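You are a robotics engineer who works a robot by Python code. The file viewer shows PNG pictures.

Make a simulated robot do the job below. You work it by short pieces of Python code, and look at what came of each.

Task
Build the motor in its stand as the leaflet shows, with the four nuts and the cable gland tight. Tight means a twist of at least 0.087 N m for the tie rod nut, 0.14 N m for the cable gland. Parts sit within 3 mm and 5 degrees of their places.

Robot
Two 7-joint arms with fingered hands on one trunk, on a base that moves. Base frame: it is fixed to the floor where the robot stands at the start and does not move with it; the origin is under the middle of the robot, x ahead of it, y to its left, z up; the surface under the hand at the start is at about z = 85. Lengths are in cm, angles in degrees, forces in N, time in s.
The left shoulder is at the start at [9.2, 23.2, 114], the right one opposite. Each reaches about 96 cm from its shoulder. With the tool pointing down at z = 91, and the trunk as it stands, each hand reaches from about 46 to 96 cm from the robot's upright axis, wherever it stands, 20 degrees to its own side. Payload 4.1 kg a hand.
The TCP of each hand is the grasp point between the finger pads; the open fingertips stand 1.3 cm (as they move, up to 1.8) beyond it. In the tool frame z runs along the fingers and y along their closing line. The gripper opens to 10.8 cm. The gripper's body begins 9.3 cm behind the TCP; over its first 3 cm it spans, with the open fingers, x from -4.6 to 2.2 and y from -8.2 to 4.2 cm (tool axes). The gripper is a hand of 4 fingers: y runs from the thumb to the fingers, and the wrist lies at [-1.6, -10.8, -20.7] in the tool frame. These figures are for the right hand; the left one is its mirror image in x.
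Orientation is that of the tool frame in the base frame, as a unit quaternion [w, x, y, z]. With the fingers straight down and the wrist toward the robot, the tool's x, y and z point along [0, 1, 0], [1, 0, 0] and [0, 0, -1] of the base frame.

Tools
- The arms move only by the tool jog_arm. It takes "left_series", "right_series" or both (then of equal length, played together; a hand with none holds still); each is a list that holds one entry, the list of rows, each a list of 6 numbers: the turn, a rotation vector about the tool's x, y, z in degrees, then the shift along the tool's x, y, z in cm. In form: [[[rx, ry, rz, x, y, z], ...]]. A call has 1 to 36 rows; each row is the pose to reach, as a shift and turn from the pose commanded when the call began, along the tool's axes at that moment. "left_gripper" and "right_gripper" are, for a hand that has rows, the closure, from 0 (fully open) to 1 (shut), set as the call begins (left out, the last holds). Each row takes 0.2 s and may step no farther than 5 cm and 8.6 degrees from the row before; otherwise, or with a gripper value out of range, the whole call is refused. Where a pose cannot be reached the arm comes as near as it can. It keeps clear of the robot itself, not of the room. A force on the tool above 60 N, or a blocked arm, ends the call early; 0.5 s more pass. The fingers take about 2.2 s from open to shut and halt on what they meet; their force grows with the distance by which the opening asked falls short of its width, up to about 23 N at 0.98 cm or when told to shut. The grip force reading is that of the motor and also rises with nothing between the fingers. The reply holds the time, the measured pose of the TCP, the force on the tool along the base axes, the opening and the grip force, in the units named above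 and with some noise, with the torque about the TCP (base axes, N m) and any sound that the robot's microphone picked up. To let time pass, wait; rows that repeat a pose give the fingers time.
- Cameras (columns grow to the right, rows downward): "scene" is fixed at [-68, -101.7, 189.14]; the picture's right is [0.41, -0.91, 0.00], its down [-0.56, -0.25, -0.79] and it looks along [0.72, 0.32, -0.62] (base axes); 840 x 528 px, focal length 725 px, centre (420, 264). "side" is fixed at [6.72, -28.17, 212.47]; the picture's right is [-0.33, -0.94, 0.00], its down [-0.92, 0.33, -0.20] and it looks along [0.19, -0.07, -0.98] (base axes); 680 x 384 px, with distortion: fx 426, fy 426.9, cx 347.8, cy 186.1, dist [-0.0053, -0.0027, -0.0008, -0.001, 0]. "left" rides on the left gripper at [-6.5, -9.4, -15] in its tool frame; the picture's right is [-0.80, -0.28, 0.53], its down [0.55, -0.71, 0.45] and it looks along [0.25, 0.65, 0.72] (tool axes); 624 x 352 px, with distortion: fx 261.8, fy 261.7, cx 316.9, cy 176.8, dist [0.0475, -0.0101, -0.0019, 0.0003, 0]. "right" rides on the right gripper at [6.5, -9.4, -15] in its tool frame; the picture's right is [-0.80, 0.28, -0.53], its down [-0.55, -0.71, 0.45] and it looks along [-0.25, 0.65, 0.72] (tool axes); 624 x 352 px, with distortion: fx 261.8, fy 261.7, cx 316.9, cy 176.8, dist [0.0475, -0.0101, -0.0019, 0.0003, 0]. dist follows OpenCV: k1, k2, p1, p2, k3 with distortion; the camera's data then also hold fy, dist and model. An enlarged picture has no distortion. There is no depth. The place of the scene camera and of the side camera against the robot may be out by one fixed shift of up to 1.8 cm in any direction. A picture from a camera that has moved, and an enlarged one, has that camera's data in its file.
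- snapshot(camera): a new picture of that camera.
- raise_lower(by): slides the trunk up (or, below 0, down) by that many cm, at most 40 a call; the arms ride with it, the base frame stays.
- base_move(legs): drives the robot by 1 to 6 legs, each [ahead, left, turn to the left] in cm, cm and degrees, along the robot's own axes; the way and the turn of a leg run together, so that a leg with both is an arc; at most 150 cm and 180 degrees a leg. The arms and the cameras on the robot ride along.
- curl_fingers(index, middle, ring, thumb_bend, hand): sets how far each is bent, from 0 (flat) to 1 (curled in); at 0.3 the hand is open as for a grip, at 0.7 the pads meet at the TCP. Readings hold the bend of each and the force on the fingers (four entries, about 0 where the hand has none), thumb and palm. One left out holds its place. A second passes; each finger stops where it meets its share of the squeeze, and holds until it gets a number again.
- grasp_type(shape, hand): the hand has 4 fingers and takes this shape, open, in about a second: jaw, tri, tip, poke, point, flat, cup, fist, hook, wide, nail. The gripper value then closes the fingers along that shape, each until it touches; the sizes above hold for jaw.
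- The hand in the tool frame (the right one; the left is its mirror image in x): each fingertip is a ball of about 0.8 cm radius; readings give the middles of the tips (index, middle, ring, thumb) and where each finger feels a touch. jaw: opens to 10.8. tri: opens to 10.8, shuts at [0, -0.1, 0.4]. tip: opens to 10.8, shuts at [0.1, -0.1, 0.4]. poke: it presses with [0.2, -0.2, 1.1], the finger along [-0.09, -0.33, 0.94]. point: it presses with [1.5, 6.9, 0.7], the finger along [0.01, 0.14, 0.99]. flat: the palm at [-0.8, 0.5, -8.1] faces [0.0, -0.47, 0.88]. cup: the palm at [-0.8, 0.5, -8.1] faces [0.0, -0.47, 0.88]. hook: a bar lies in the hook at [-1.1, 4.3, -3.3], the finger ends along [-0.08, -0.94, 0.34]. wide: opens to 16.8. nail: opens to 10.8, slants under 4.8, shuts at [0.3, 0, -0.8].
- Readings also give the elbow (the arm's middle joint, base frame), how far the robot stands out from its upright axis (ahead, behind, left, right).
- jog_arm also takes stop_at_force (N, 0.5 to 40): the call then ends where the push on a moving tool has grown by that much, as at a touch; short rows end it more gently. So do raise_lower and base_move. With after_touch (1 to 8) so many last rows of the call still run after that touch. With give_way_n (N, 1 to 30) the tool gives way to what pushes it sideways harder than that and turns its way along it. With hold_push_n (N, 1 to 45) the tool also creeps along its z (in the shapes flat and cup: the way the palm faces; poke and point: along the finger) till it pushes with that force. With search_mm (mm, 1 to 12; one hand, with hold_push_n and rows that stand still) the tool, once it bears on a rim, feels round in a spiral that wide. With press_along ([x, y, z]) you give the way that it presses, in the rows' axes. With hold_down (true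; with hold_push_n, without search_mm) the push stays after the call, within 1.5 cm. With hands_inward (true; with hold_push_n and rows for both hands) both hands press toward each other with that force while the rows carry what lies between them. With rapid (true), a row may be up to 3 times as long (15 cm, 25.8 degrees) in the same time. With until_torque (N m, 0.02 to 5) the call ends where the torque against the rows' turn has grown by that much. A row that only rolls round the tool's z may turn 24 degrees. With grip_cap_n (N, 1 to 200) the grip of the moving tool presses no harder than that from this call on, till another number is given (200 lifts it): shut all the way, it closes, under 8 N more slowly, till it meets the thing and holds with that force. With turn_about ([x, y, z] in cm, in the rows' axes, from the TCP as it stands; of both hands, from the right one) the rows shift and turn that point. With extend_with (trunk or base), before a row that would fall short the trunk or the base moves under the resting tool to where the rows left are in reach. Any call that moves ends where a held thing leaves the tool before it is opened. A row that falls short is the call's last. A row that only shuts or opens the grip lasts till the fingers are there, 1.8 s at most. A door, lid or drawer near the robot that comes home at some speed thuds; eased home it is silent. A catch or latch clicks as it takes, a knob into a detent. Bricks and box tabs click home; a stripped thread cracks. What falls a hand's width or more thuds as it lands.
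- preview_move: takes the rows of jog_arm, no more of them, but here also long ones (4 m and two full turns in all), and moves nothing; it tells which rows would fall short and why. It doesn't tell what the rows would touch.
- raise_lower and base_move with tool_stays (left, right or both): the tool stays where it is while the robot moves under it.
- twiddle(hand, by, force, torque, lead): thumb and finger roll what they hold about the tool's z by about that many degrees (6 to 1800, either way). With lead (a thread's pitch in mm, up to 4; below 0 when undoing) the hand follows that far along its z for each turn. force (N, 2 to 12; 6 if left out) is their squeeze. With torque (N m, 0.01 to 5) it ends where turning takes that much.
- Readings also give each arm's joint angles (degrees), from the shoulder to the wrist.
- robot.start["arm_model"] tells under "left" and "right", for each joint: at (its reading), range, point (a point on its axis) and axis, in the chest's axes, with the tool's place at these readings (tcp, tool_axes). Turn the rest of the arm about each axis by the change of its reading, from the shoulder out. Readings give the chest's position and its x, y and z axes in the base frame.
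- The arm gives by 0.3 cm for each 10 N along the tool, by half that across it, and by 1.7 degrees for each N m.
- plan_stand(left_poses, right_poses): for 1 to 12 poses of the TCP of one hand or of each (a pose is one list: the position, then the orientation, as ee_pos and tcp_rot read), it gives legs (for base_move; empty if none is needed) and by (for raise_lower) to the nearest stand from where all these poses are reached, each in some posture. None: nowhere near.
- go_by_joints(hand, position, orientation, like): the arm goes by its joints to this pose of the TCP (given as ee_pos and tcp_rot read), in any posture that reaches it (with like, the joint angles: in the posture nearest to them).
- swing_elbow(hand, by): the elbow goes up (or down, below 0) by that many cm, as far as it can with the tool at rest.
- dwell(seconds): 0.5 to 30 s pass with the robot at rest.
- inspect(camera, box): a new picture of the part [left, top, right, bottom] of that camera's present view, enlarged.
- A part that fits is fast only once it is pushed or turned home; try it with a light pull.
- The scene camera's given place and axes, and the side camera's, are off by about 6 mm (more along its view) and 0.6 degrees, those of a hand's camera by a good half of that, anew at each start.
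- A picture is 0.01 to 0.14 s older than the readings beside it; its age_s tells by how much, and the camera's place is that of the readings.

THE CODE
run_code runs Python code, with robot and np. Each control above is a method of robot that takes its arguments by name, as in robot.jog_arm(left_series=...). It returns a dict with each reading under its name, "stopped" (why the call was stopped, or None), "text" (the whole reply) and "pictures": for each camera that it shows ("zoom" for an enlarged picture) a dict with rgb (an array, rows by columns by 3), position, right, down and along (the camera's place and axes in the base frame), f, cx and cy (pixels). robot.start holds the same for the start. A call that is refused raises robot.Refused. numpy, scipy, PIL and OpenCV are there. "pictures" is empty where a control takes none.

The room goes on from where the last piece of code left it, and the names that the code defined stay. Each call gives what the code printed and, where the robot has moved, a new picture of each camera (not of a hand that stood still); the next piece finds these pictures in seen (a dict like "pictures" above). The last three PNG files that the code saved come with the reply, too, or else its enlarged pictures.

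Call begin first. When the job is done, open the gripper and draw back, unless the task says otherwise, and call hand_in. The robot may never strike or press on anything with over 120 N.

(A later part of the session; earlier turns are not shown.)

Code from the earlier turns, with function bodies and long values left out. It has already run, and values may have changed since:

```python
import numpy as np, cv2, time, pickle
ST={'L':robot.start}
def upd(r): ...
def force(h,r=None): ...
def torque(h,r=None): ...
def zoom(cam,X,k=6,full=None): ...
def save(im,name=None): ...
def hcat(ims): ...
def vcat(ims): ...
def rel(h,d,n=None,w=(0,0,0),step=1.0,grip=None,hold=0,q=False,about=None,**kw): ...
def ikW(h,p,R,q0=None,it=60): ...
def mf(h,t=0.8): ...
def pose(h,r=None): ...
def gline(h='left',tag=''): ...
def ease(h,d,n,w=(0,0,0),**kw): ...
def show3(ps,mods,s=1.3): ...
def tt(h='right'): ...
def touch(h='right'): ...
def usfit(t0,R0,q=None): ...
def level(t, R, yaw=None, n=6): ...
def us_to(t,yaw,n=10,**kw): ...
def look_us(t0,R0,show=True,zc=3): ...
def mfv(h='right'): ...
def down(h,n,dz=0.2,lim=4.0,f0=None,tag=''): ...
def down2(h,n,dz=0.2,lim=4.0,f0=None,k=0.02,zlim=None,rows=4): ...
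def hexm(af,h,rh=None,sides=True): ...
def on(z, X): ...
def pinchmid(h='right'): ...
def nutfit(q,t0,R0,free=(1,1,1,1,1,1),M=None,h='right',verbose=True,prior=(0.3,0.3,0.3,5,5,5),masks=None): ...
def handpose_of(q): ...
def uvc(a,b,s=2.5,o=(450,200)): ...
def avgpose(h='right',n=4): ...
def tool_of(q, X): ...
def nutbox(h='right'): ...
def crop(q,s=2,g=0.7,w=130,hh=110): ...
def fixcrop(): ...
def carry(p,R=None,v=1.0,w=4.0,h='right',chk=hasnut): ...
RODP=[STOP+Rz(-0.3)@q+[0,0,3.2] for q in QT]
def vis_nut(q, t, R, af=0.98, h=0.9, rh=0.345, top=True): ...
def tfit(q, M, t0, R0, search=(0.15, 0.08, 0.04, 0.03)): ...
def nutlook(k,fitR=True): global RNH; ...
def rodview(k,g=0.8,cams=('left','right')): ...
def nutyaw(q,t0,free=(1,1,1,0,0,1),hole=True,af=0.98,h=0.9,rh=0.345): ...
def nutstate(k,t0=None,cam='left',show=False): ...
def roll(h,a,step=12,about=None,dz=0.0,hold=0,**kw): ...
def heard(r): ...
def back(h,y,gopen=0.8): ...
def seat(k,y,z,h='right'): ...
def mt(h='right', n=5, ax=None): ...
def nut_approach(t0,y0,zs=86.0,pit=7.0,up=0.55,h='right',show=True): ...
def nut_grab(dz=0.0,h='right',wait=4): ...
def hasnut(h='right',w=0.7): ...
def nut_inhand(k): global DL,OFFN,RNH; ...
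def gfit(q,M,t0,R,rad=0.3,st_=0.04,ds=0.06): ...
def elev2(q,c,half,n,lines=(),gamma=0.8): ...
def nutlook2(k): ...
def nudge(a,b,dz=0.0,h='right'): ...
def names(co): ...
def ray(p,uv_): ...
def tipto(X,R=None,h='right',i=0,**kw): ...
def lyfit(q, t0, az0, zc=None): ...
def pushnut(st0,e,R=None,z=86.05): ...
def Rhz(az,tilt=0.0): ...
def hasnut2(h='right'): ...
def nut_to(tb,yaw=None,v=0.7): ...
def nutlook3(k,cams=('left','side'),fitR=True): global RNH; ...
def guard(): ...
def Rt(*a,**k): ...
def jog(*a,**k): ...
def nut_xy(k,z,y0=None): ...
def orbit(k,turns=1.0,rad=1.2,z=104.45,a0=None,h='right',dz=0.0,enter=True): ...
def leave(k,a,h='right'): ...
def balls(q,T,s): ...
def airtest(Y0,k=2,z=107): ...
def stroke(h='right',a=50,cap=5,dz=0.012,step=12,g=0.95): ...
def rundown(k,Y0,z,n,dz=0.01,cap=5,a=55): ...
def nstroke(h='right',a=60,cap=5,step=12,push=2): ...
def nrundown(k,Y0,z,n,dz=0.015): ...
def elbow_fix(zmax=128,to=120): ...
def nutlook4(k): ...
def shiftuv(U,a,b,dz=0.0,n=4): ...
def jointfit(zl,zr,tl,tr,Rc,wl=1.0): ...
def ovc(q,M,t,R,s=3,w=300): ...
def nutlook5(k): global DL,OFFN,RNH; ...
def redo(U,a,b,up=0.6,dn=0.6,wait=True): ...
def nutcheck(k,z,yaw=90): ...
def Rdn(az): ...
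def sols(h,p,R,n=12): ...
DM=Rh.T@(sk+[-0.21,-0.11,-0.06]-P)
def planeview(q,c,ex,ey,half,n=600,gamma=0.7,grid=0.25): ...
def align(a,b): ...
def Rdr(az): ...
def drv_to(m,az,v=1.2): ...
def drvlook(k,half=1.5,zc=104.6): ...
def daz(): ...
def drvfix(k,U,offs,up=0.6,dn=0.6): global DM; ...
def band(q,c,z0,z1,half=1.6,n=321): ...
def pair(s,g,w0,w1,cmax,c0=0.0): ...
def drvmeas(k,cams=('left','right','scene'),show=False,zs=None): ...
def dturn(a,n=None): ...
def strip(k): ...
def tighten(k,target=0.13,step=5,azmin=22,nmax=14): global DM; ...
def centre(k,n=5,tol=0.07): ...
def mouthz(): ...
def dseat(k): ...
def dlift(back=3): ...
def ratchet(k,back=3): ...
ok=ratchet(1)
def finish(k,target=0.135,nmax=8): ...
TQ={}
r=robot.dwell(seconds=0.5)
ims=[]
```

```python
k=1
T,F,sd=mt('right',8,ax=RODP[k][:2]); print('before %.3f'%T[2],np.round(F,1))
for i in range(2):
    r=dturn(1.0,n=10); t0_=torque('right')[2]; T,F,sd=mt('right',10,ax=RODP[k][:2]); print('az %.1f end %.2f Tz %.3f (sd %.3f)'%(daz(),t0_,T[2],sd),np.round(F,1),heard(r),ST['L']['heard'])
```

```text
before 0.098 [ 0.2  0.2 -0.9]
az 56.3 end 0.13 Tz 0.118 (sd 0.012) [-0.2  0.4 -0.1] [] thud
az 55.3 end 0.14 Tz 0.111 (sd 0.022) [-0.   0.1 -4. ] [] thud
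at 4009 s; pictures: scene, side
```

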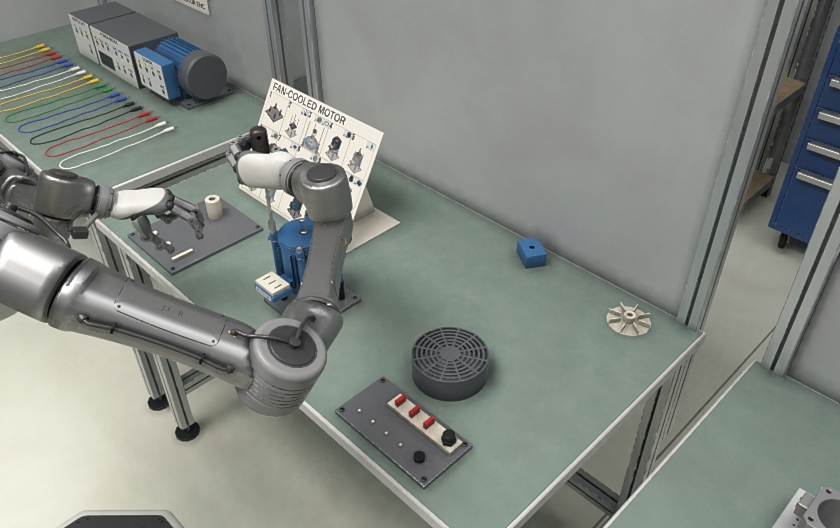

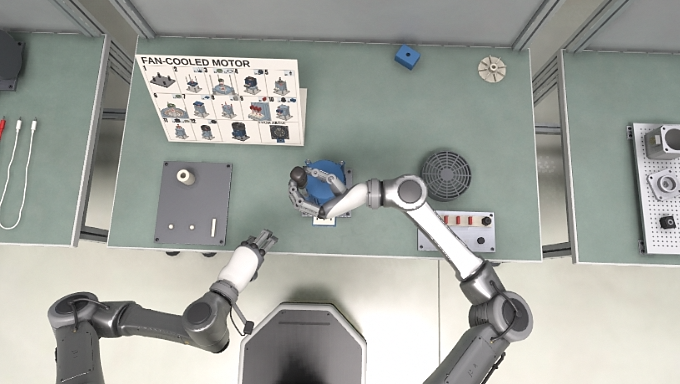

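```python
TQ[1]=0.115
def goto_nut(k,az):
    P,Rh=pose('right'); m=P+Rh@DM
    drv_to(np.r_[m[:2],108.3],daz(),v=1.0)
    r=ikW('right',np.r_[RODP[k][:2],122.0],Rdr(az),np.array(ST['L']['right_joint angles'],float)); print(np.round(r[0]),round(r[1],2),round(r[2]))
    drv_to(np.r_[RODP[k][:2],108.3],az,v=1.5); drv_to(np.r_[RODP[k][:2],105.6],az,v=1.0)
    ease('right',[0,0,104.8-mouthz()],4,ok=True); mf('right',0.5); print(ST['L']['right_joint angles'])
print(dlift(3))
goto_nut(3,87)
ok=centre(3); e,res=drvmeas(3,show=True); print(ok)
```

```text
R p [ 36.32 -12.66 122.96] ypr [148.2   0.  -87.1] F [ 0.8 -0.2  2.3] T [-0.01 -0.01 -0.01] w 1.8 g 22.9 stop: stopped in row 5 (right hand): the force on the tool changed by as much as was asked; the commanded pose now lies on the row's line, as far along as the tool got
    right_touch: [[0.8, 1.5, 0.51], [-0.82, 1.58, 0.68], [-2.68, 1.17, -0.03], [-0.1, -1.73, 0.31]] | stopped in row 5 (right hand): the force on the tool changed by as much as was asked; the commanded pose now lies on the row's line, as far along as the tool got
lift z 104.57 stopped in row 5 (right hand): the force on the tool changed by as much as was asked; the commanded pose now lies on the row's line, as far along as the tool got
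False
carry [ 35.98 -12.82 126.77]  [] [[0.86, 1.51, 0.51], [-0.83, 1.48, 0.74], [-2.66, 1.07, 0.02], [-0.11, -1.72, 0.28]] 13.2 22.5
[  76.   41. -103.   36.   11.  115.  -27.] 0.0 0
carry [ 45.   -21.59 126.5 ]  [] [[0.86, 1.56, 0.46], [-0.89, 1.43, 0.6], [-2.7, 1.07, 0.05], [-0.15, -1.73, 0.3]] 12.8 22.9
carry [ 45.12 -21.5  123.95]  [] [[0.92, 1.49, 0.53], [-0.98, 1.53, 0.62], [-2.71, 1.07, -0.07], [-0.14, -1.7, 0.35]] 12.8 22.9
[71.1, 41.1, -81.6, 36.1, -3.9, 114.4, -18.5]
e [-0.47  0.48] res [ 0.22  0.24 -0.14] hand e [ 0.02 -0.06] z 104.78 az 87.3 [[-0.03, 1.47, -0.03, 1.05], [-0.03, 1.49, -0.07, 1.16], [-0.65, 1.43, 0.16, 1.01]]
e [ 0.06 -0.02] res [ 0. -0.] hand e [ 0.02 -0.06] z 104.78 az 87.3 [[-0.03, 1.47, -0.03, 1.05], [-0.03, 1.49, -0.07, 1.16]]
e [-0.49  0.49] res [ 0.22  0.24 -0.15] hand e [ 0.02 -0.06] z 104.78 az 87.3 [[-0.03, 1.47, -0.03, 1.05], [-0.03, 1.49, -0.07, 1.16], [-0.62, 1.47, 0.21, 1.11]]
True
at 4020 s; pictures: scene, right, side, v0339_x.png
```

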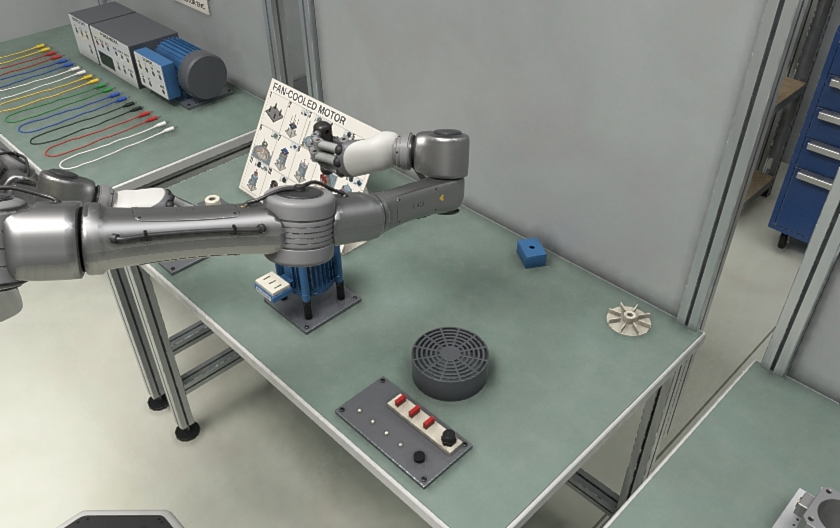

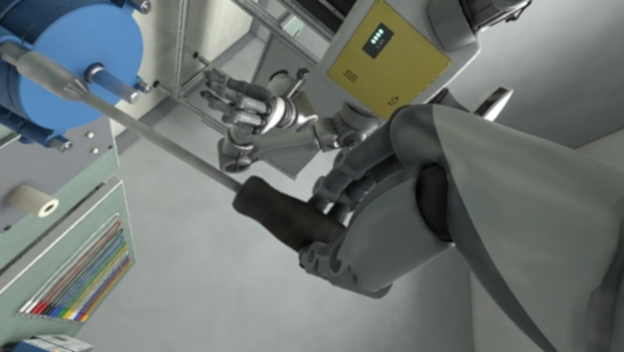

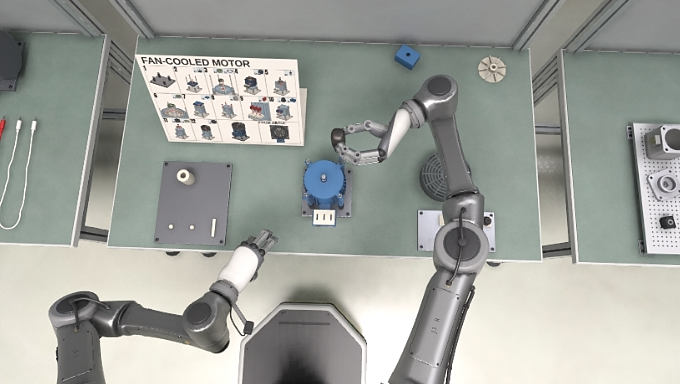

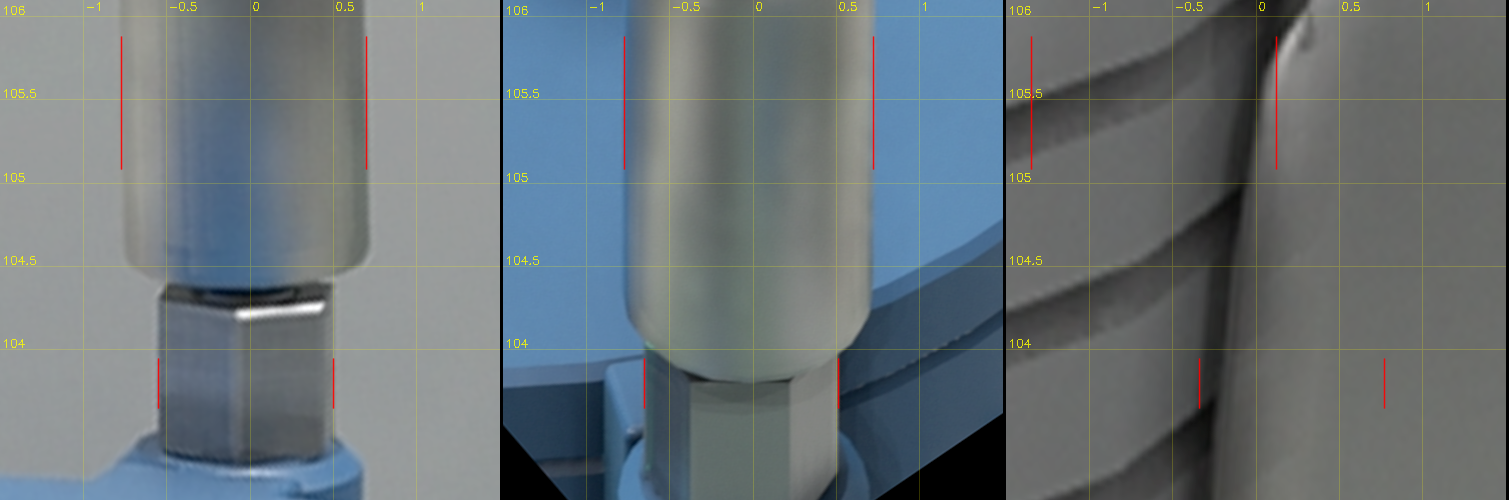

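```python
DM[0]+=0.28
gline('right'); print(ST['L']['right_gripper_width'])
ok=dseat(3)
if ok: tighten(3,target=0.07,step=8,nmax=9,azmin=28)
else: drvlook(3)
```

```text
Ftool [ 1.1 -0.1  0.2] [12.4, 8.0, 2.9, 0.0, 23.1, 0.0] [[0.91, 1.58, 0.5], [-0.91, 1.68, 0.52], [-0.12, -1.84, 0.35]] g 22.7 
1.66
R p [ 45.08 -21.46 122.88] ypr [177.3  -0.6 -87.3] F [ 0.3 -0.1 -1. ] T [0.01 0.04 0.03] w 1.66 g 23.2 stop: stopped in row 4 (right hand): the force on the tool changed by as much as was asked; the commanded pose now lies on the row's line, as far along as the tool got
    right_touch: [[0.86, 1.52, 0.5], [-0.82, 1.56, 0.71], [-2.67, 1.13, -0.06], [-0.02, -1.67, 0.31]] | stopped in row 4 (right hand): the force on the tool changed by as much as was asked; the commanded pose now lies on the row's line, as far along as the tool got
seat z 104.32 [ 0.3  0.4 -1. ] stopped in row 4 (right hand): the force on the tool changed by as much as was asked; the commanded pose now lies on the row's line, as far along as the tool got
mouth by hand [ 45.13 -21.23 104.32] axis [0.  0.2] az 87.3 U [[-0.43, -0.9], [0.88, 0.47], [0.8, -0.6]]
at 4022 s; pictures: scene, side, v0340_x.png
```

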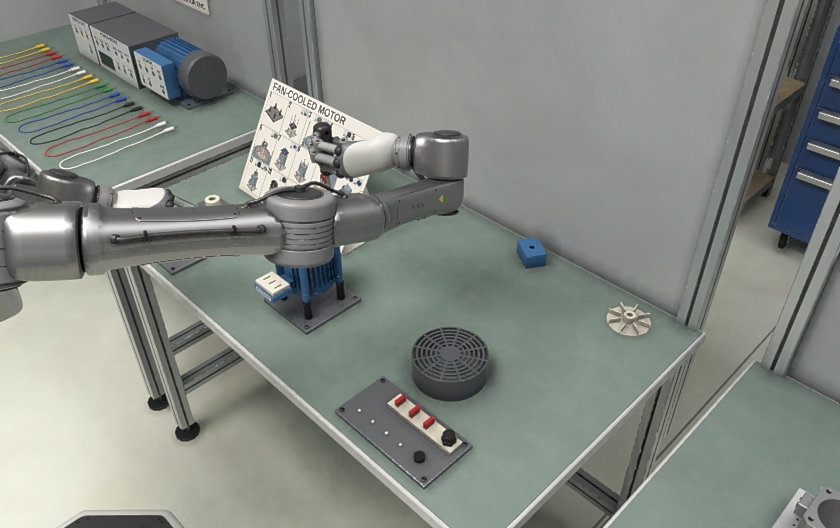

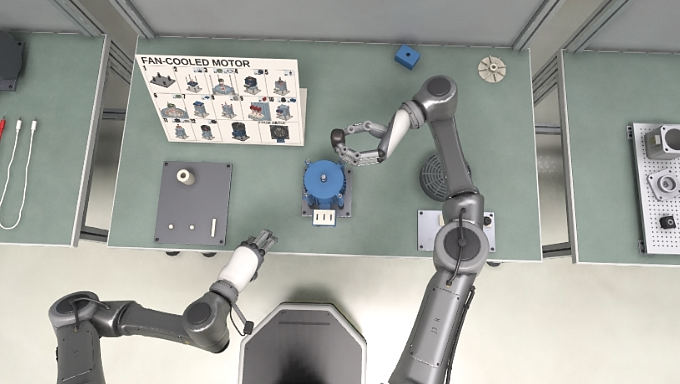

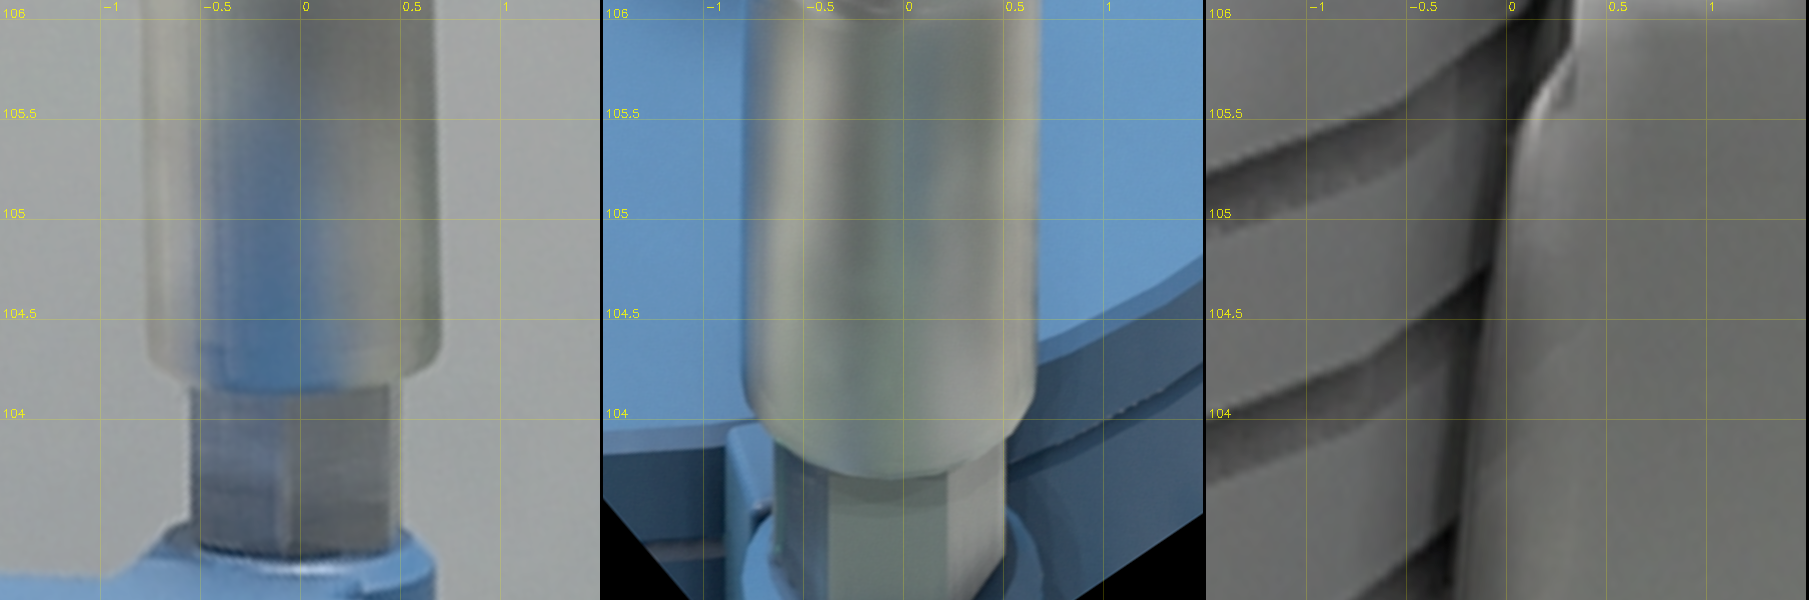

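```python
def dfind(k,amax=30,step=5,push=2):
    global DM
    P,Rh=avgpose('right',2); DM=DM+Rh.T@np.r_[RODP[k][:2]-(P+Rh@DM)[:2],0]
    for i in range(int(amax/step)):
        Rh=pose('right')[1]; w=Rh.T@np.array([0,0,-step*1.0]); n=5; dn=Rh.T@np.array([0,0,-1.])
        r=jog('right',[list(w*(j+1)/n)+[0,0,0] for j in range(n)],ok=True,turn_about=list(DM),hold_push_n=push,press_along=list(dn))
        print('az %.1f z %.2f'%(daz(),mouthz()),np.round(force('right'),1),np.round(torque('right'),2),r['right_gripper_width'],r['stopped'] or '')
        if mouthz()<104.0: return True
    return False
ok=dfind(3,amax=15); U=drvlook(3)
```

```text
az 82.0 z 104.20 [-0.7  0.8  0.2] [-0.03 -0.03 -0.04] 1.62 
az 77.1 z 104.09 [ 0.2  0.2 -1.3] [-0.05 -0.01  0.01] 1.62 
az 72.4 z 104.02 [ 0.8 -1.2 -0.1] [-0.04 -0.03  0.04] 1.61 
mouth by hand [ 45.22 -21.2  104.02] axis [-0.2  0.1] az 72.4 U [[-0.43, -0.9], [0.98, 0.22], [0.8, -0.6]]
at 4028 s; pictures: scene, right, side, v0341_x.png
```

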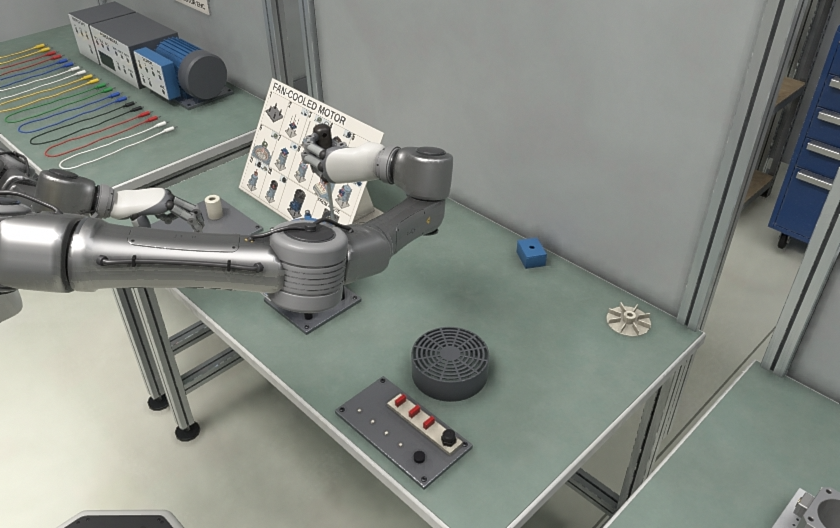

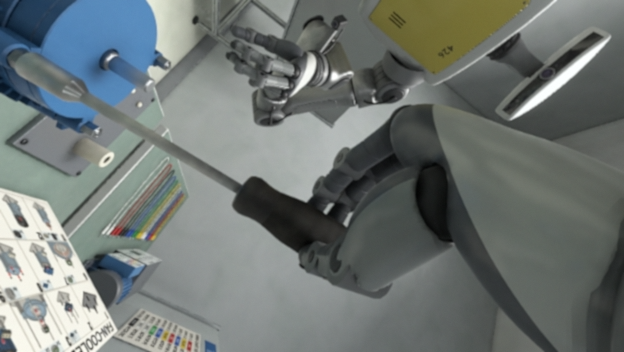

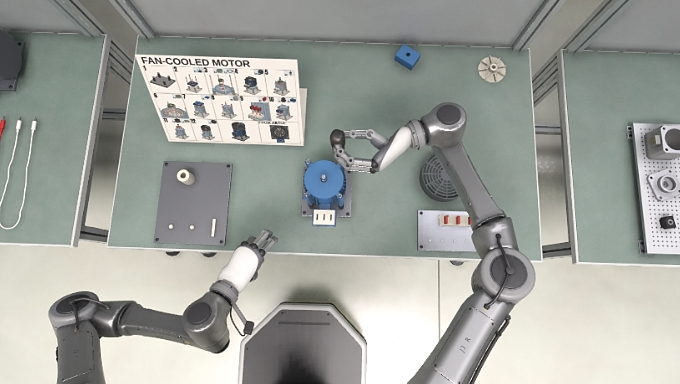

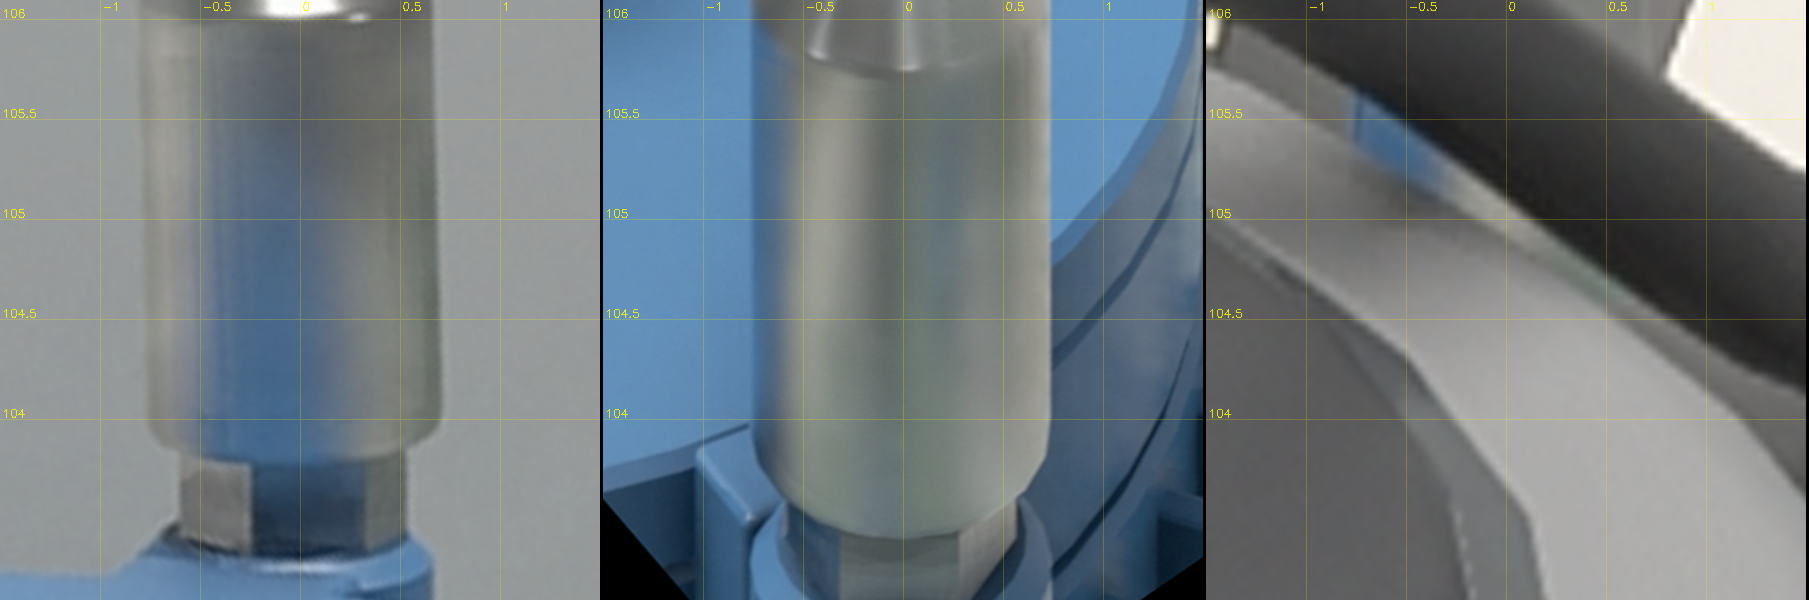

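```python
def dturn2(a):
    Rh=pose('right')[1]; w=Rh.T@np.array([0,0,-1.0]); n=max(1,int(np.ceil((a-1.5)/2.5)))
    ang=list(np.linspace(0,a-1.5,n+1)[1:])+list(a-1.5+np.array([0.4,0.7,0.95,1.15,1.3,1.42,1.5]))
    return jog('right',[list(w*x)+[0,0,0] for x in ang],ok=True,turn_about=list(DM))
def tighten2(k,target=0.115,azmin=24,nmax=14):
    global DM
    P,Rh=avgpose('right',2); DM=DM+Rh.T@np.r_[RODP[k][:2]-(P+Rh@DM)[:2],0]; ims=[strip(k)]; Tz=0; why='steps'
    for i in range(nmax):
        s=8 if Tz<0.04 else (5 if Tz<0.08 else 3)
        if daz()-s<azmin:
            s=daz()-azmin
            if s<2: why='range'; break
        r=dturn2(s); T,F,sd=mt('right',3 if Tz<0.04 else 6,ax=RODP[k][:2])
        if T[2]>target and Tz<0.04: T,F,sd=mt('right',6,ax=RODP[k][:2])
        Tz=T[2]; ims.append(strip(k))
        print('az %.1f Tz %.3f (sd %.3f)'%(daz(),Tz,sd),'Txy',np.round(T[:2],2),'F',np.round(F,1),'z %.2f'%mouthz(),r['right_gripper_width'],r['stopped'] or '',heard(r))
        if heard(r) or r['stopped'] or ST['L']['heard']!='thud': why='stop'; break
        if Tz>target: why='done'; break
    while len(ims)%5: ims.append(ims[0]*0)
    save(vcat([hcat(ims[i:i+5]) for i in range(0,len(ims),5)])); return why,Tz
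print(dseat(3)); print(tighten2(3))
```

```text
seat z 103.49 [ 0.1  0.  -0.1] 
True
az 64.2 Tz 0.025 (sd 0.010) Txy [-0.04 -0.03] F [ 0.2 -0.2 -0.9] z 103.55 1.59  []
az 56.1 Tz 0.008 (sd 0.021) Txy [-0.04 -0.03] F [ 0.4 -0.4  0.3] z 103.48 1.58  []
az 48.2 Tz -0.003 (sd 0.021) Txy [-0.04 -0.04] F [ 0.3 -0.2 -1.1] z 103.58 1.58  []
az 40.3 Tz 0.007 (sd 0.017) Txy [-0.04 -0.05] F [ 0.1 -0.2 -0.5] z 103.43 1.58  []
az 32.3 Tz 0.000 (sd 0.013) Txy [-0.2  -0.07] F [ 0.5 -1.2 -0.7] z 103.43 1.59  []
az 24.2 Tz -0.016 (sd 0.021) Txy [-0.19 -0.06] F [ 0.2 -1.2 -0.9] z 103.42 1.59  []
('range', np.float64(-0.01595939724064867))
at 4056 s; pictures: scene, right, side, v0342_x.png
```

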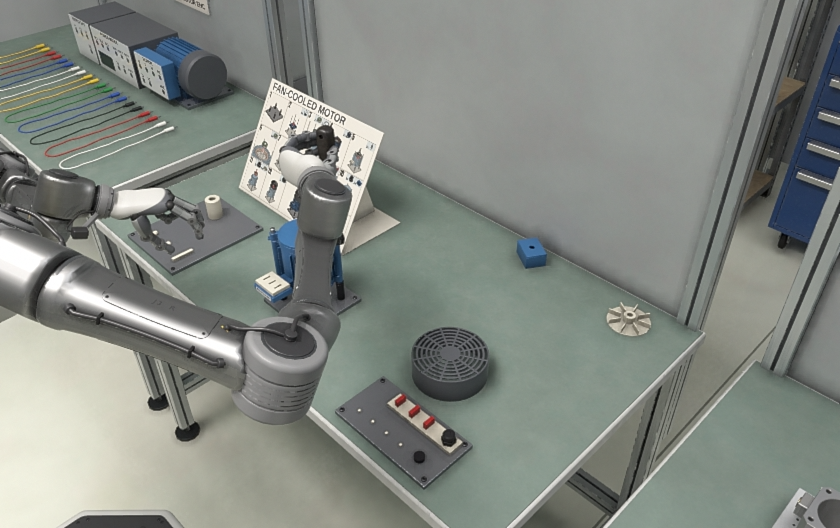

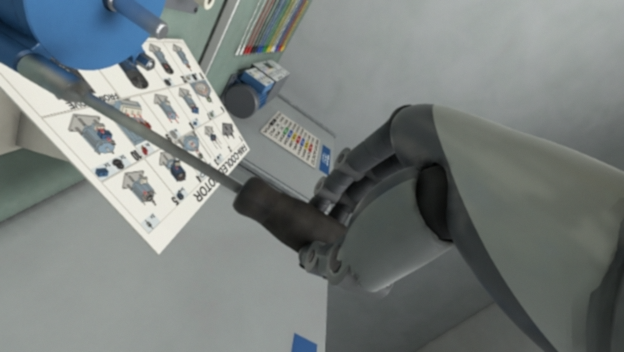

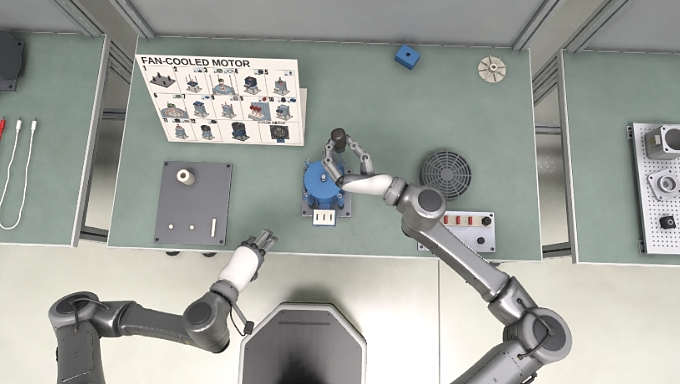

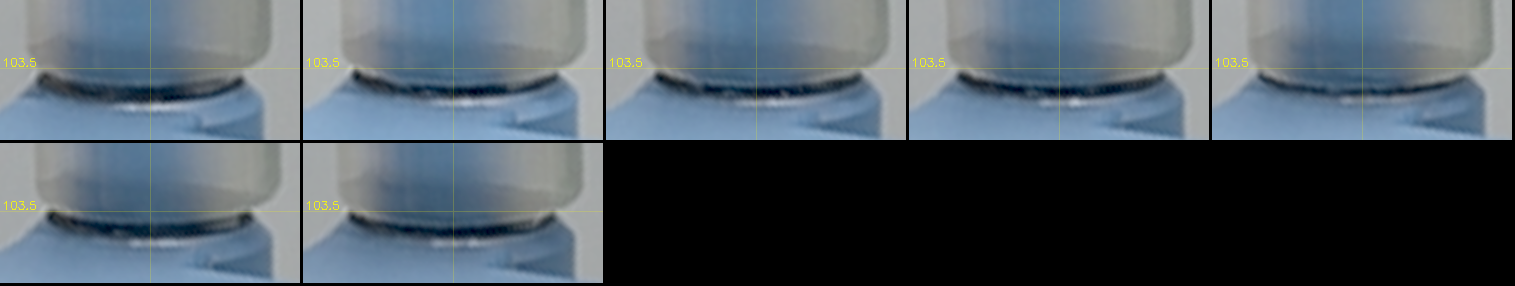

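```python
def relieve(n=3,lim=0.45):
    for i in range(n):
        T,F,sd=mt('right',2); f=0.5*(F[:2]-np.array([0.1,0.15]))+0.5*np.array([-T[1],T[0]])/0.185
        if np.linalg.norm(f)<lim: break
        d=np.clip(0.1*f,-0.15,0.15); ease('right',np.r_[d,0],2,ok=True); print('relieve',np.round(f,2))
relieve(); print(ST['L']['right_joint angles'])
print(tighten2(3,azmin=17,nmax=1)); print(ST['L']['right_joint angles'])
def dseat(k,z=103.72):
    r=rel('right',[0,0,z-mouthz()],n=7,ok=True,stop_at_force=4.0,q=True); mf('right',0.5); f=mfv('right')
    print('seat z %.2f'%mouthz(),np.round(f,1),r['stopped'] or ''); return mouthz()<103.95
def dlift(back=3):
    if back: dturn(-back)
    relieve(); T,F,sd=mt('right',3); print('before lift Tz %.3f'%T[2])
    if T[2]>0.035: dturn(-1.5)
    r=rel('right',[0,0,104.8-mouthz()],n=6,ok=True,stop_at_force=4.0,q=True); print('lift z %.2f'%mouthz(),r['stopped'] or ''); return not r['stopped']
def centre(k,n=5,tol=0.07):
    for it in range(n+1):
        e,res=drvmeas(k,cams=('left','right'))
        if np.linalg.norm(e)<tol: return True
        if it==n or np.linalg.norm(e)>0.9: return False
        ease('right',np.r_[-0.7*e,0],3,ok=True); mf('right',0.5)
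ok=ratchet(3); print(ok)
if ok: print(tighten2(3,azmin=17))
else: drvmeas(3,show=True)
```

```text
relieve [ 0.34 -1.14]
relieve [ 0.18 -0.95]
relieve [ 0.24 -0.39]
[39.0, 64.7, -51.9, 109.8, -2.4, 12.5, -17.6]
az 17.1 Tz 0.007 (sd 0.034) Txy [-0.04 -0.02] F [ 0.1 -0.2 -0.1] z 103.56 1.61  []
('steps', np.float64(0.007218503339689729))
[35.9, 62.5, -48.9, 114.4, -4.6, 1.0, -17.5]
before lift Tz 0.010
lift z 104.78 
[67.4, 47.7, -76.3, 49.4, -5.0, 101.3, -16.2]
e [-0.14  0.14] res [-0.  0.] hand e [ 0.08 -0.14] z 104.65 az 79.9 [[-0.02, 1.48, 0.05, 1.11], [-0.16, 1.48, -0.08, 1.15]]
e [-0.02  0.1 ] res [0. 0.] hand e [ 0.26 -0.06] z 104.68 az 79.9 [[-0.03, 1.47, 0.05, 1.12], [0.01, 1.48, -0.01, 1.14]]
e [-0.05  0.04] res [ 0. -0.] hand e [ 0.29 -0.11] z 104.67 az 79.9 [[0.03, 1.47, 0.05, 1.11], [-0.03, 1.49, 0.01, 1.14]]
seat z 103.73 [-0.   0.1 -0.7] 
True
az 72.0 Tz 0.021 (sd 0.030) Txy [ 0.01 -0.03] F [ 0.1 -0.  -0.2] z 103.76 1.61  []
az 64.1 Tz 0.015 (sd 0.020) Txy [-0.   -0.03] F [ 0.3 -0.1 -0.4] z 103.73 1.61  []
az 55.9 Tz 0.008 (sd 0.019) Txy [-0.02 -0.04] F [ 0.2 -0.4 -0.1] z 103.75 1.61  []
az 47.9 Tz 0.014 (sd 0.011) Txy [-0.04 -0.05] F [ 0.1 -0.  -1.6] z 103.82 1.63  []
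az 40.0 Tz 0.005 (sd 0.013) Txy [-0.06 -0.03] F [ 0.3 -0.2 -0.5] z 103.66 1.61  []
az 32.0 Tz 0.006 (sd 0.004) Txy [-0.04 -0.04] F [ 0.2 -0.3 -1.8] z 103.81 1.6  []
az 24.3 Tz 0.042 (sd 0.010) Txy [-0.05 -0.01] F [ 0.1 -0.3  0.3] z 103.72 1.6  []
az 19.1 Tz 0.026 (sd 0.022) Txy [ 0.04 -0.02] F [ 0.   0.2 -0. ] z 103.72 1.6  []
az 17.0 Tz 0.030 (sd 0.023) Txy [ 0.05 -0.04] F [ 0.5  0.4 -1. ] z 103.66 1.62  []
('range', np.float64(0.029996785902289907))
at 4122 s; pictures: scene, right, side, v0343_x.png, v0344_x.png
```

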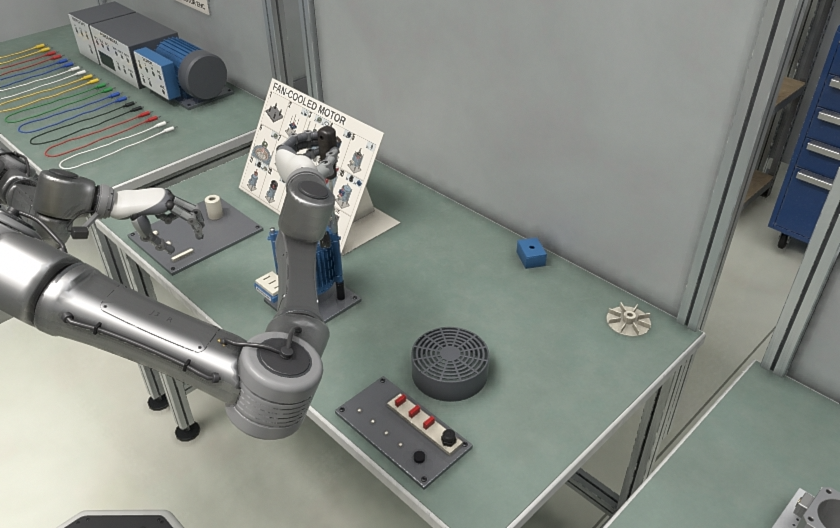

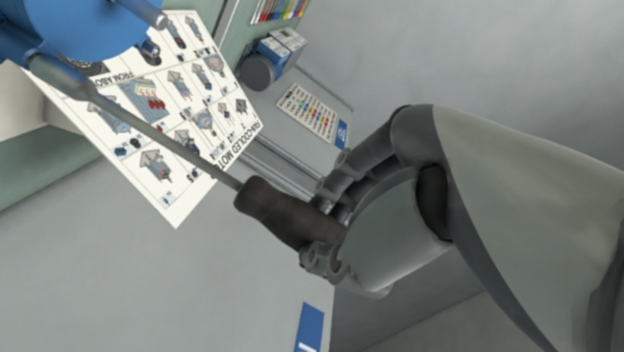

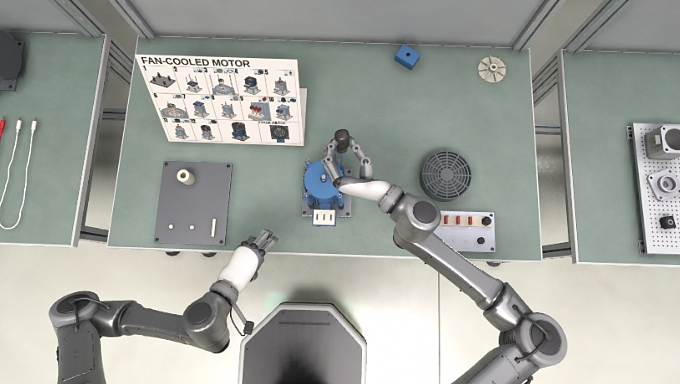

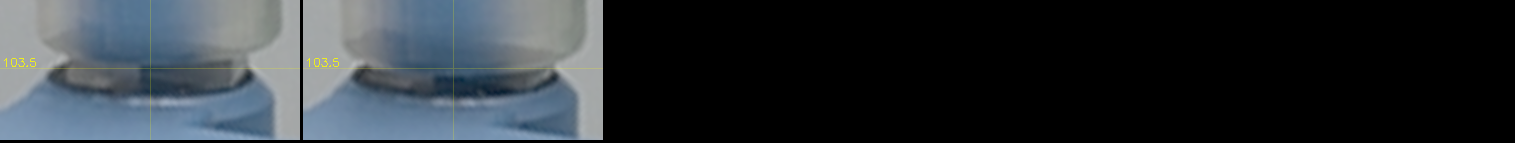

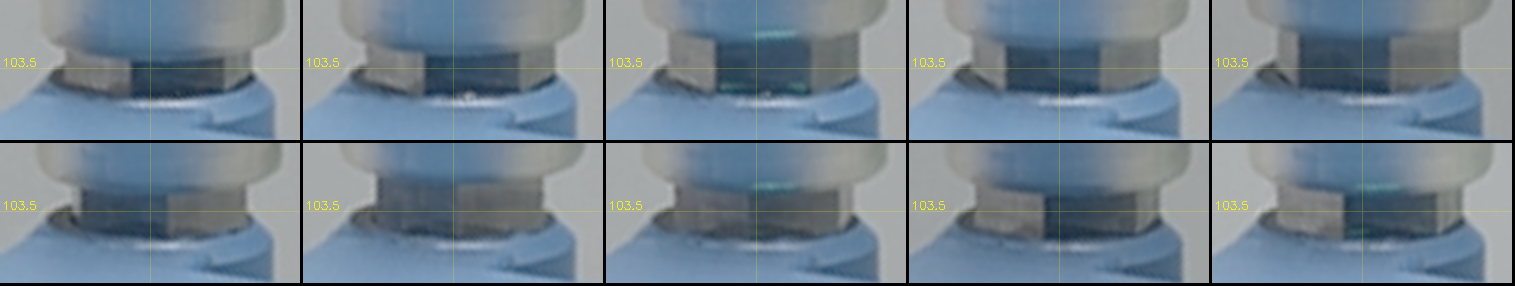

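```python
ok=ratchet(3); print(ok)
if ok: print(tighten2(3,azmin=17))
else: drvmeas(3,show=True)
```

```text
before lift Tz -0.007
lift z 104.85 
[68.1, 47.9, -78.0, 49.3, -3.8, 101.6, -17.0]
e [-0.07 -0.09] res [ 0. -0.] hand e [-0.12 -0.15] z 104.74 az 79.9 [[0.16, 1.47, 0.05, 1.11], [-0.14, 1.5, -0.05, 1.15]]
e [ 0.05 -0.09] res [ 0. -0.] hand e [-0.18 -0.1 ] z 104.66 az 79.9 [[0.1, 1.47, 0.05, 1.11], [-0.08, 1.49, -0.1, 1.14]]
e [-0.03 -0.03] res [-0.  0.] hand e [-0.03  0.04] z 104.72 az 79.9 [[0.08, 1.47, 0.05, 1.11], [-0.03, 1.49, 0.01, 1.15]]
seat z 103.69 [ 0.2  0.1 -1.4] 
True
az 71.9 Tz 0.054 (sd 0.004) Txy [-0.02 -0.05] F [ 0.1 -0.2 -2.4] z 103.84 1.64  []
az 67.0 Tz 0.037 (sd 0.015) Txy [-0.01 -0.03] F [ 0.  -0.2  0.7] z 103.69 1.64  []
az 58.8 Tz 0.038 (sd 0.012) Txy [-0.07 -0.07] F [ 0.3 -0.3  2.8] z 103.75 1.65  []
az 50.9 Tz 0.077 (sd 0.009) Txy [-0.08 -0.04] F [ 0.  -0.5  0.6] z 103.75 1.56  []
az 46.1 Tz 0.068 (sd 0.014) Txy [-0.1  -0.09] F [ 0.1 -0.7 -2.5] z 103.69 1.55  []
az 40.9 Tz 0.059 (sd 0.018) Txy [-0.1  -0.04] F [ 0.1 -0.7 -3.8] z 103.79 1.54  []
az 35.9 Tz 0.064 (sd 0.021) Txy [0.02 0.02] F [-0.5  0.1  2.6] z 103.68 1.53  []
az 30.8 Tz 0.076 (sd 0.012) Txy [-0.05 -0.02] F [-0.1 -0.3  0.3] z 103.78 1.62  []
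az 25.8 Tz 0.110 (sd 0.025) Txy [-0.1  0. ] F [-0.4 -0.7  0.2] z 103.75 1.6  []
az 22.9 Tz 0.082 (sd 0.025) Txy [-0.06 -0.01] F [-0.3 -0.4 -1.3] z 103.84 1.6  []
az 20.0 Tz 0.090 (sd 0.019) Txy [ 0.05 -0.  ] F [-0.3  0.4  0.5] z 103.61 1.62  []
az 17.0 Tz 0.108 (sd 0.010) Txy [-0.  0.] F [-0.6  0.2  0.1] z 103.77 1.64  []
('range', np.float64(0.10819845828789648))
at 4196 s; pictures: scene, right, side, v0345_x.png
```

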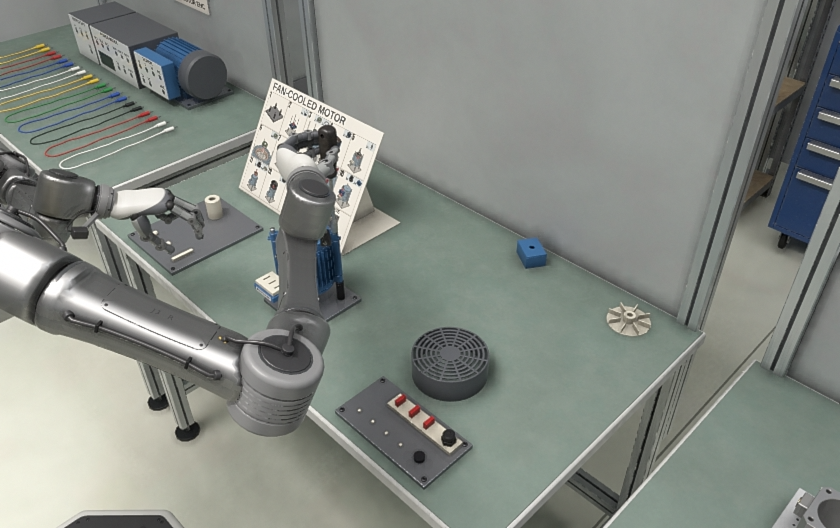

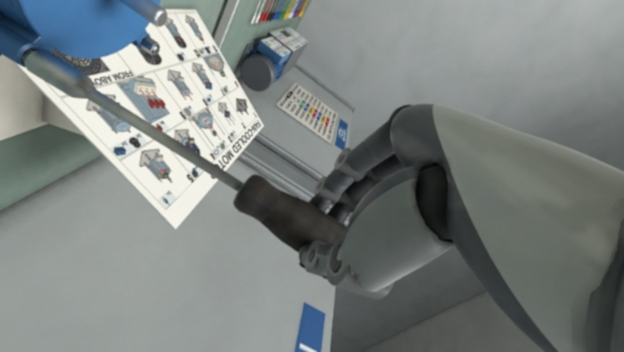

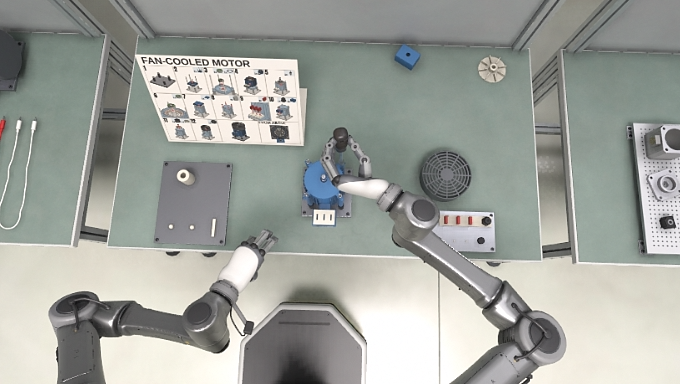

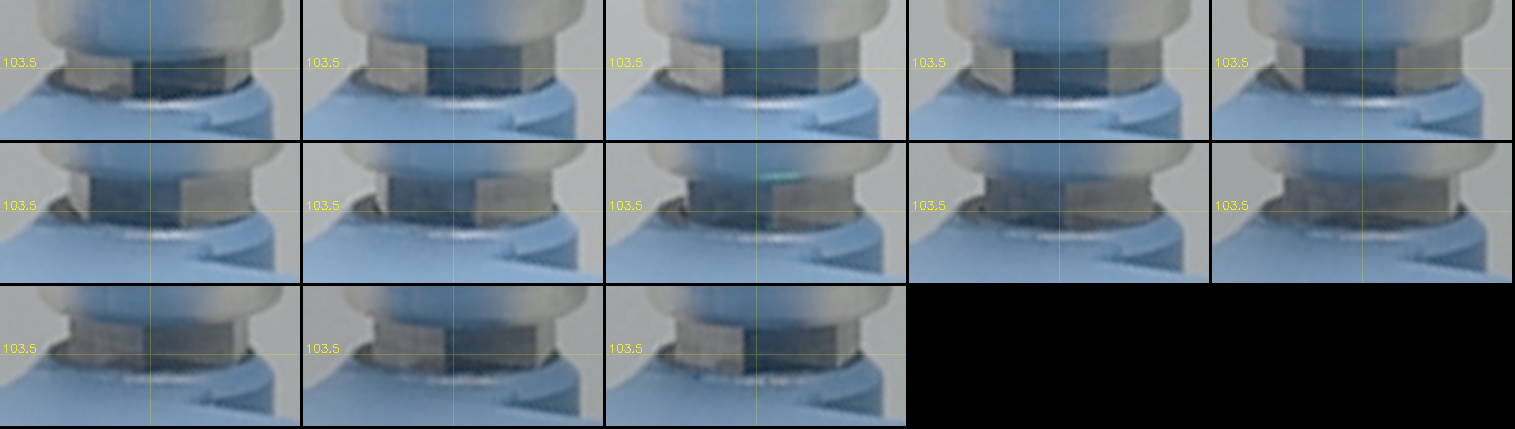

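```python
def tighten3(k,target=0.13,azmin=17,nmax=14,T0=0.0):
    global DM
    P,Rh=avgpose('right',2); DM=DM+Rh.T@np.r_[RODP[k][:2]-(P+Rh@DM)[:2],0]; ims=[strip(k)]; Tz=T0; why='steps'; prev=T0
    for i in range(nmax):
        s=15 if Tz<0.05 else (10 if Tz<0.1 else 7)
        if daz()-s<azmin:
            s=daz()-azmin
            if s<2.5: why='range'; break
        r=dturn2(s); T,F,sd=mt('right',3 if Tz<0.05 else 7,ax=RODP[k][:2]); Tz=T[2]; ims.append(strip(k))
        print('az %.1f Tz %.3f (sd %.3f)'%(daz(),Tz,sd),'Txy',np.round(T[:2],2),'F',np.round(F,1),'z %.2f'%mouthz(),r['right_gripper_width'],r['stopped'] or '',heard(r))
        if heard(r) or r['stopped'] or ST['L']['heard']!='thud': why='stop'; break
        if Tz>target+0.012 or (Tz+prev)/2>target-0.005: why='done'; break
        if np.linalg.norm(T[:2])>0.13: relieve(1)
        prev=Tz
    while len(ims)%5: ims.append(ims[0]*0)
    save(vcat([hcat(ims[i:i+5]) for i in range(0,len(ims),5)])); return why,Tz
ok=ratchet(3,back=4); print(ok)
if ok: res3=tighten3(3,T0=0.1); print(res3)
else: drvmeas(3,show=True)
```

```text
relieve [ 0.03 -0.53]
relieve [-0.18 -0.74]
relieve [-0.16 -0.65]
before lift Tz 0.003
lift z 104.89 
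[69.0, 47.4, -79.0, 47.8, -3.4, 103.2, -17.2]
e [ 0.08 -0.27] res [-0.  0.] hand e [ 0.16 -0.28] z 104.76 az 80.9 [[0.25, 1.47, 0.05, 1.11], [-0.05, 1.51, -0.03, 1.14]]
e [-0.09 -0.11] res [0. 0.] hand e [-0.02 -0.19] z 105.00 az 80.9 [[0.18, 1.47, 0.05, 1.11], [-0.17, 1.5, -0.05, 1.15]]
e [-0.05  0.09] res [ 0. -0.] hand e [0.02 0.13] z 104.73 az 80.9 [[-0.02, 1.47, 0.05, 1.11], [-0.03, 1.47, -0.02, 1.15]]
e [-0.02  0.01] res [-0.  0.] hand e [ 0.06 -0.07] z 104.88 az 80.9 [[0.04, 1.47, 0.05, 1.11], [-0.03, 1.49, -0.01, 1.16]]
seat z 103.72 [-0.1 -0.2 -0.8] 
True
az 74.1 Tz 0.090 (sd 0.016) Txy [0.01 0.01] F [-0.1 -0.3 -3.6] z 103.81 1.61  []
az 64.0 Tz 0.130 (sd 0.016) Txy [ 0.03 -0.02] F [-0.1 -0.2 -2.7] z 103.70 1.63  []
az 57.2 Tz 0.157 (sd 0.013) Txy [ 0.01 -0.04] F [-0.2 -0.4 -0.4] z 103.78 1.64  []
('done', np.float64(0.15731185046583218))
at 4235 s; pictures: scene, right, side, v0346_x.png
```

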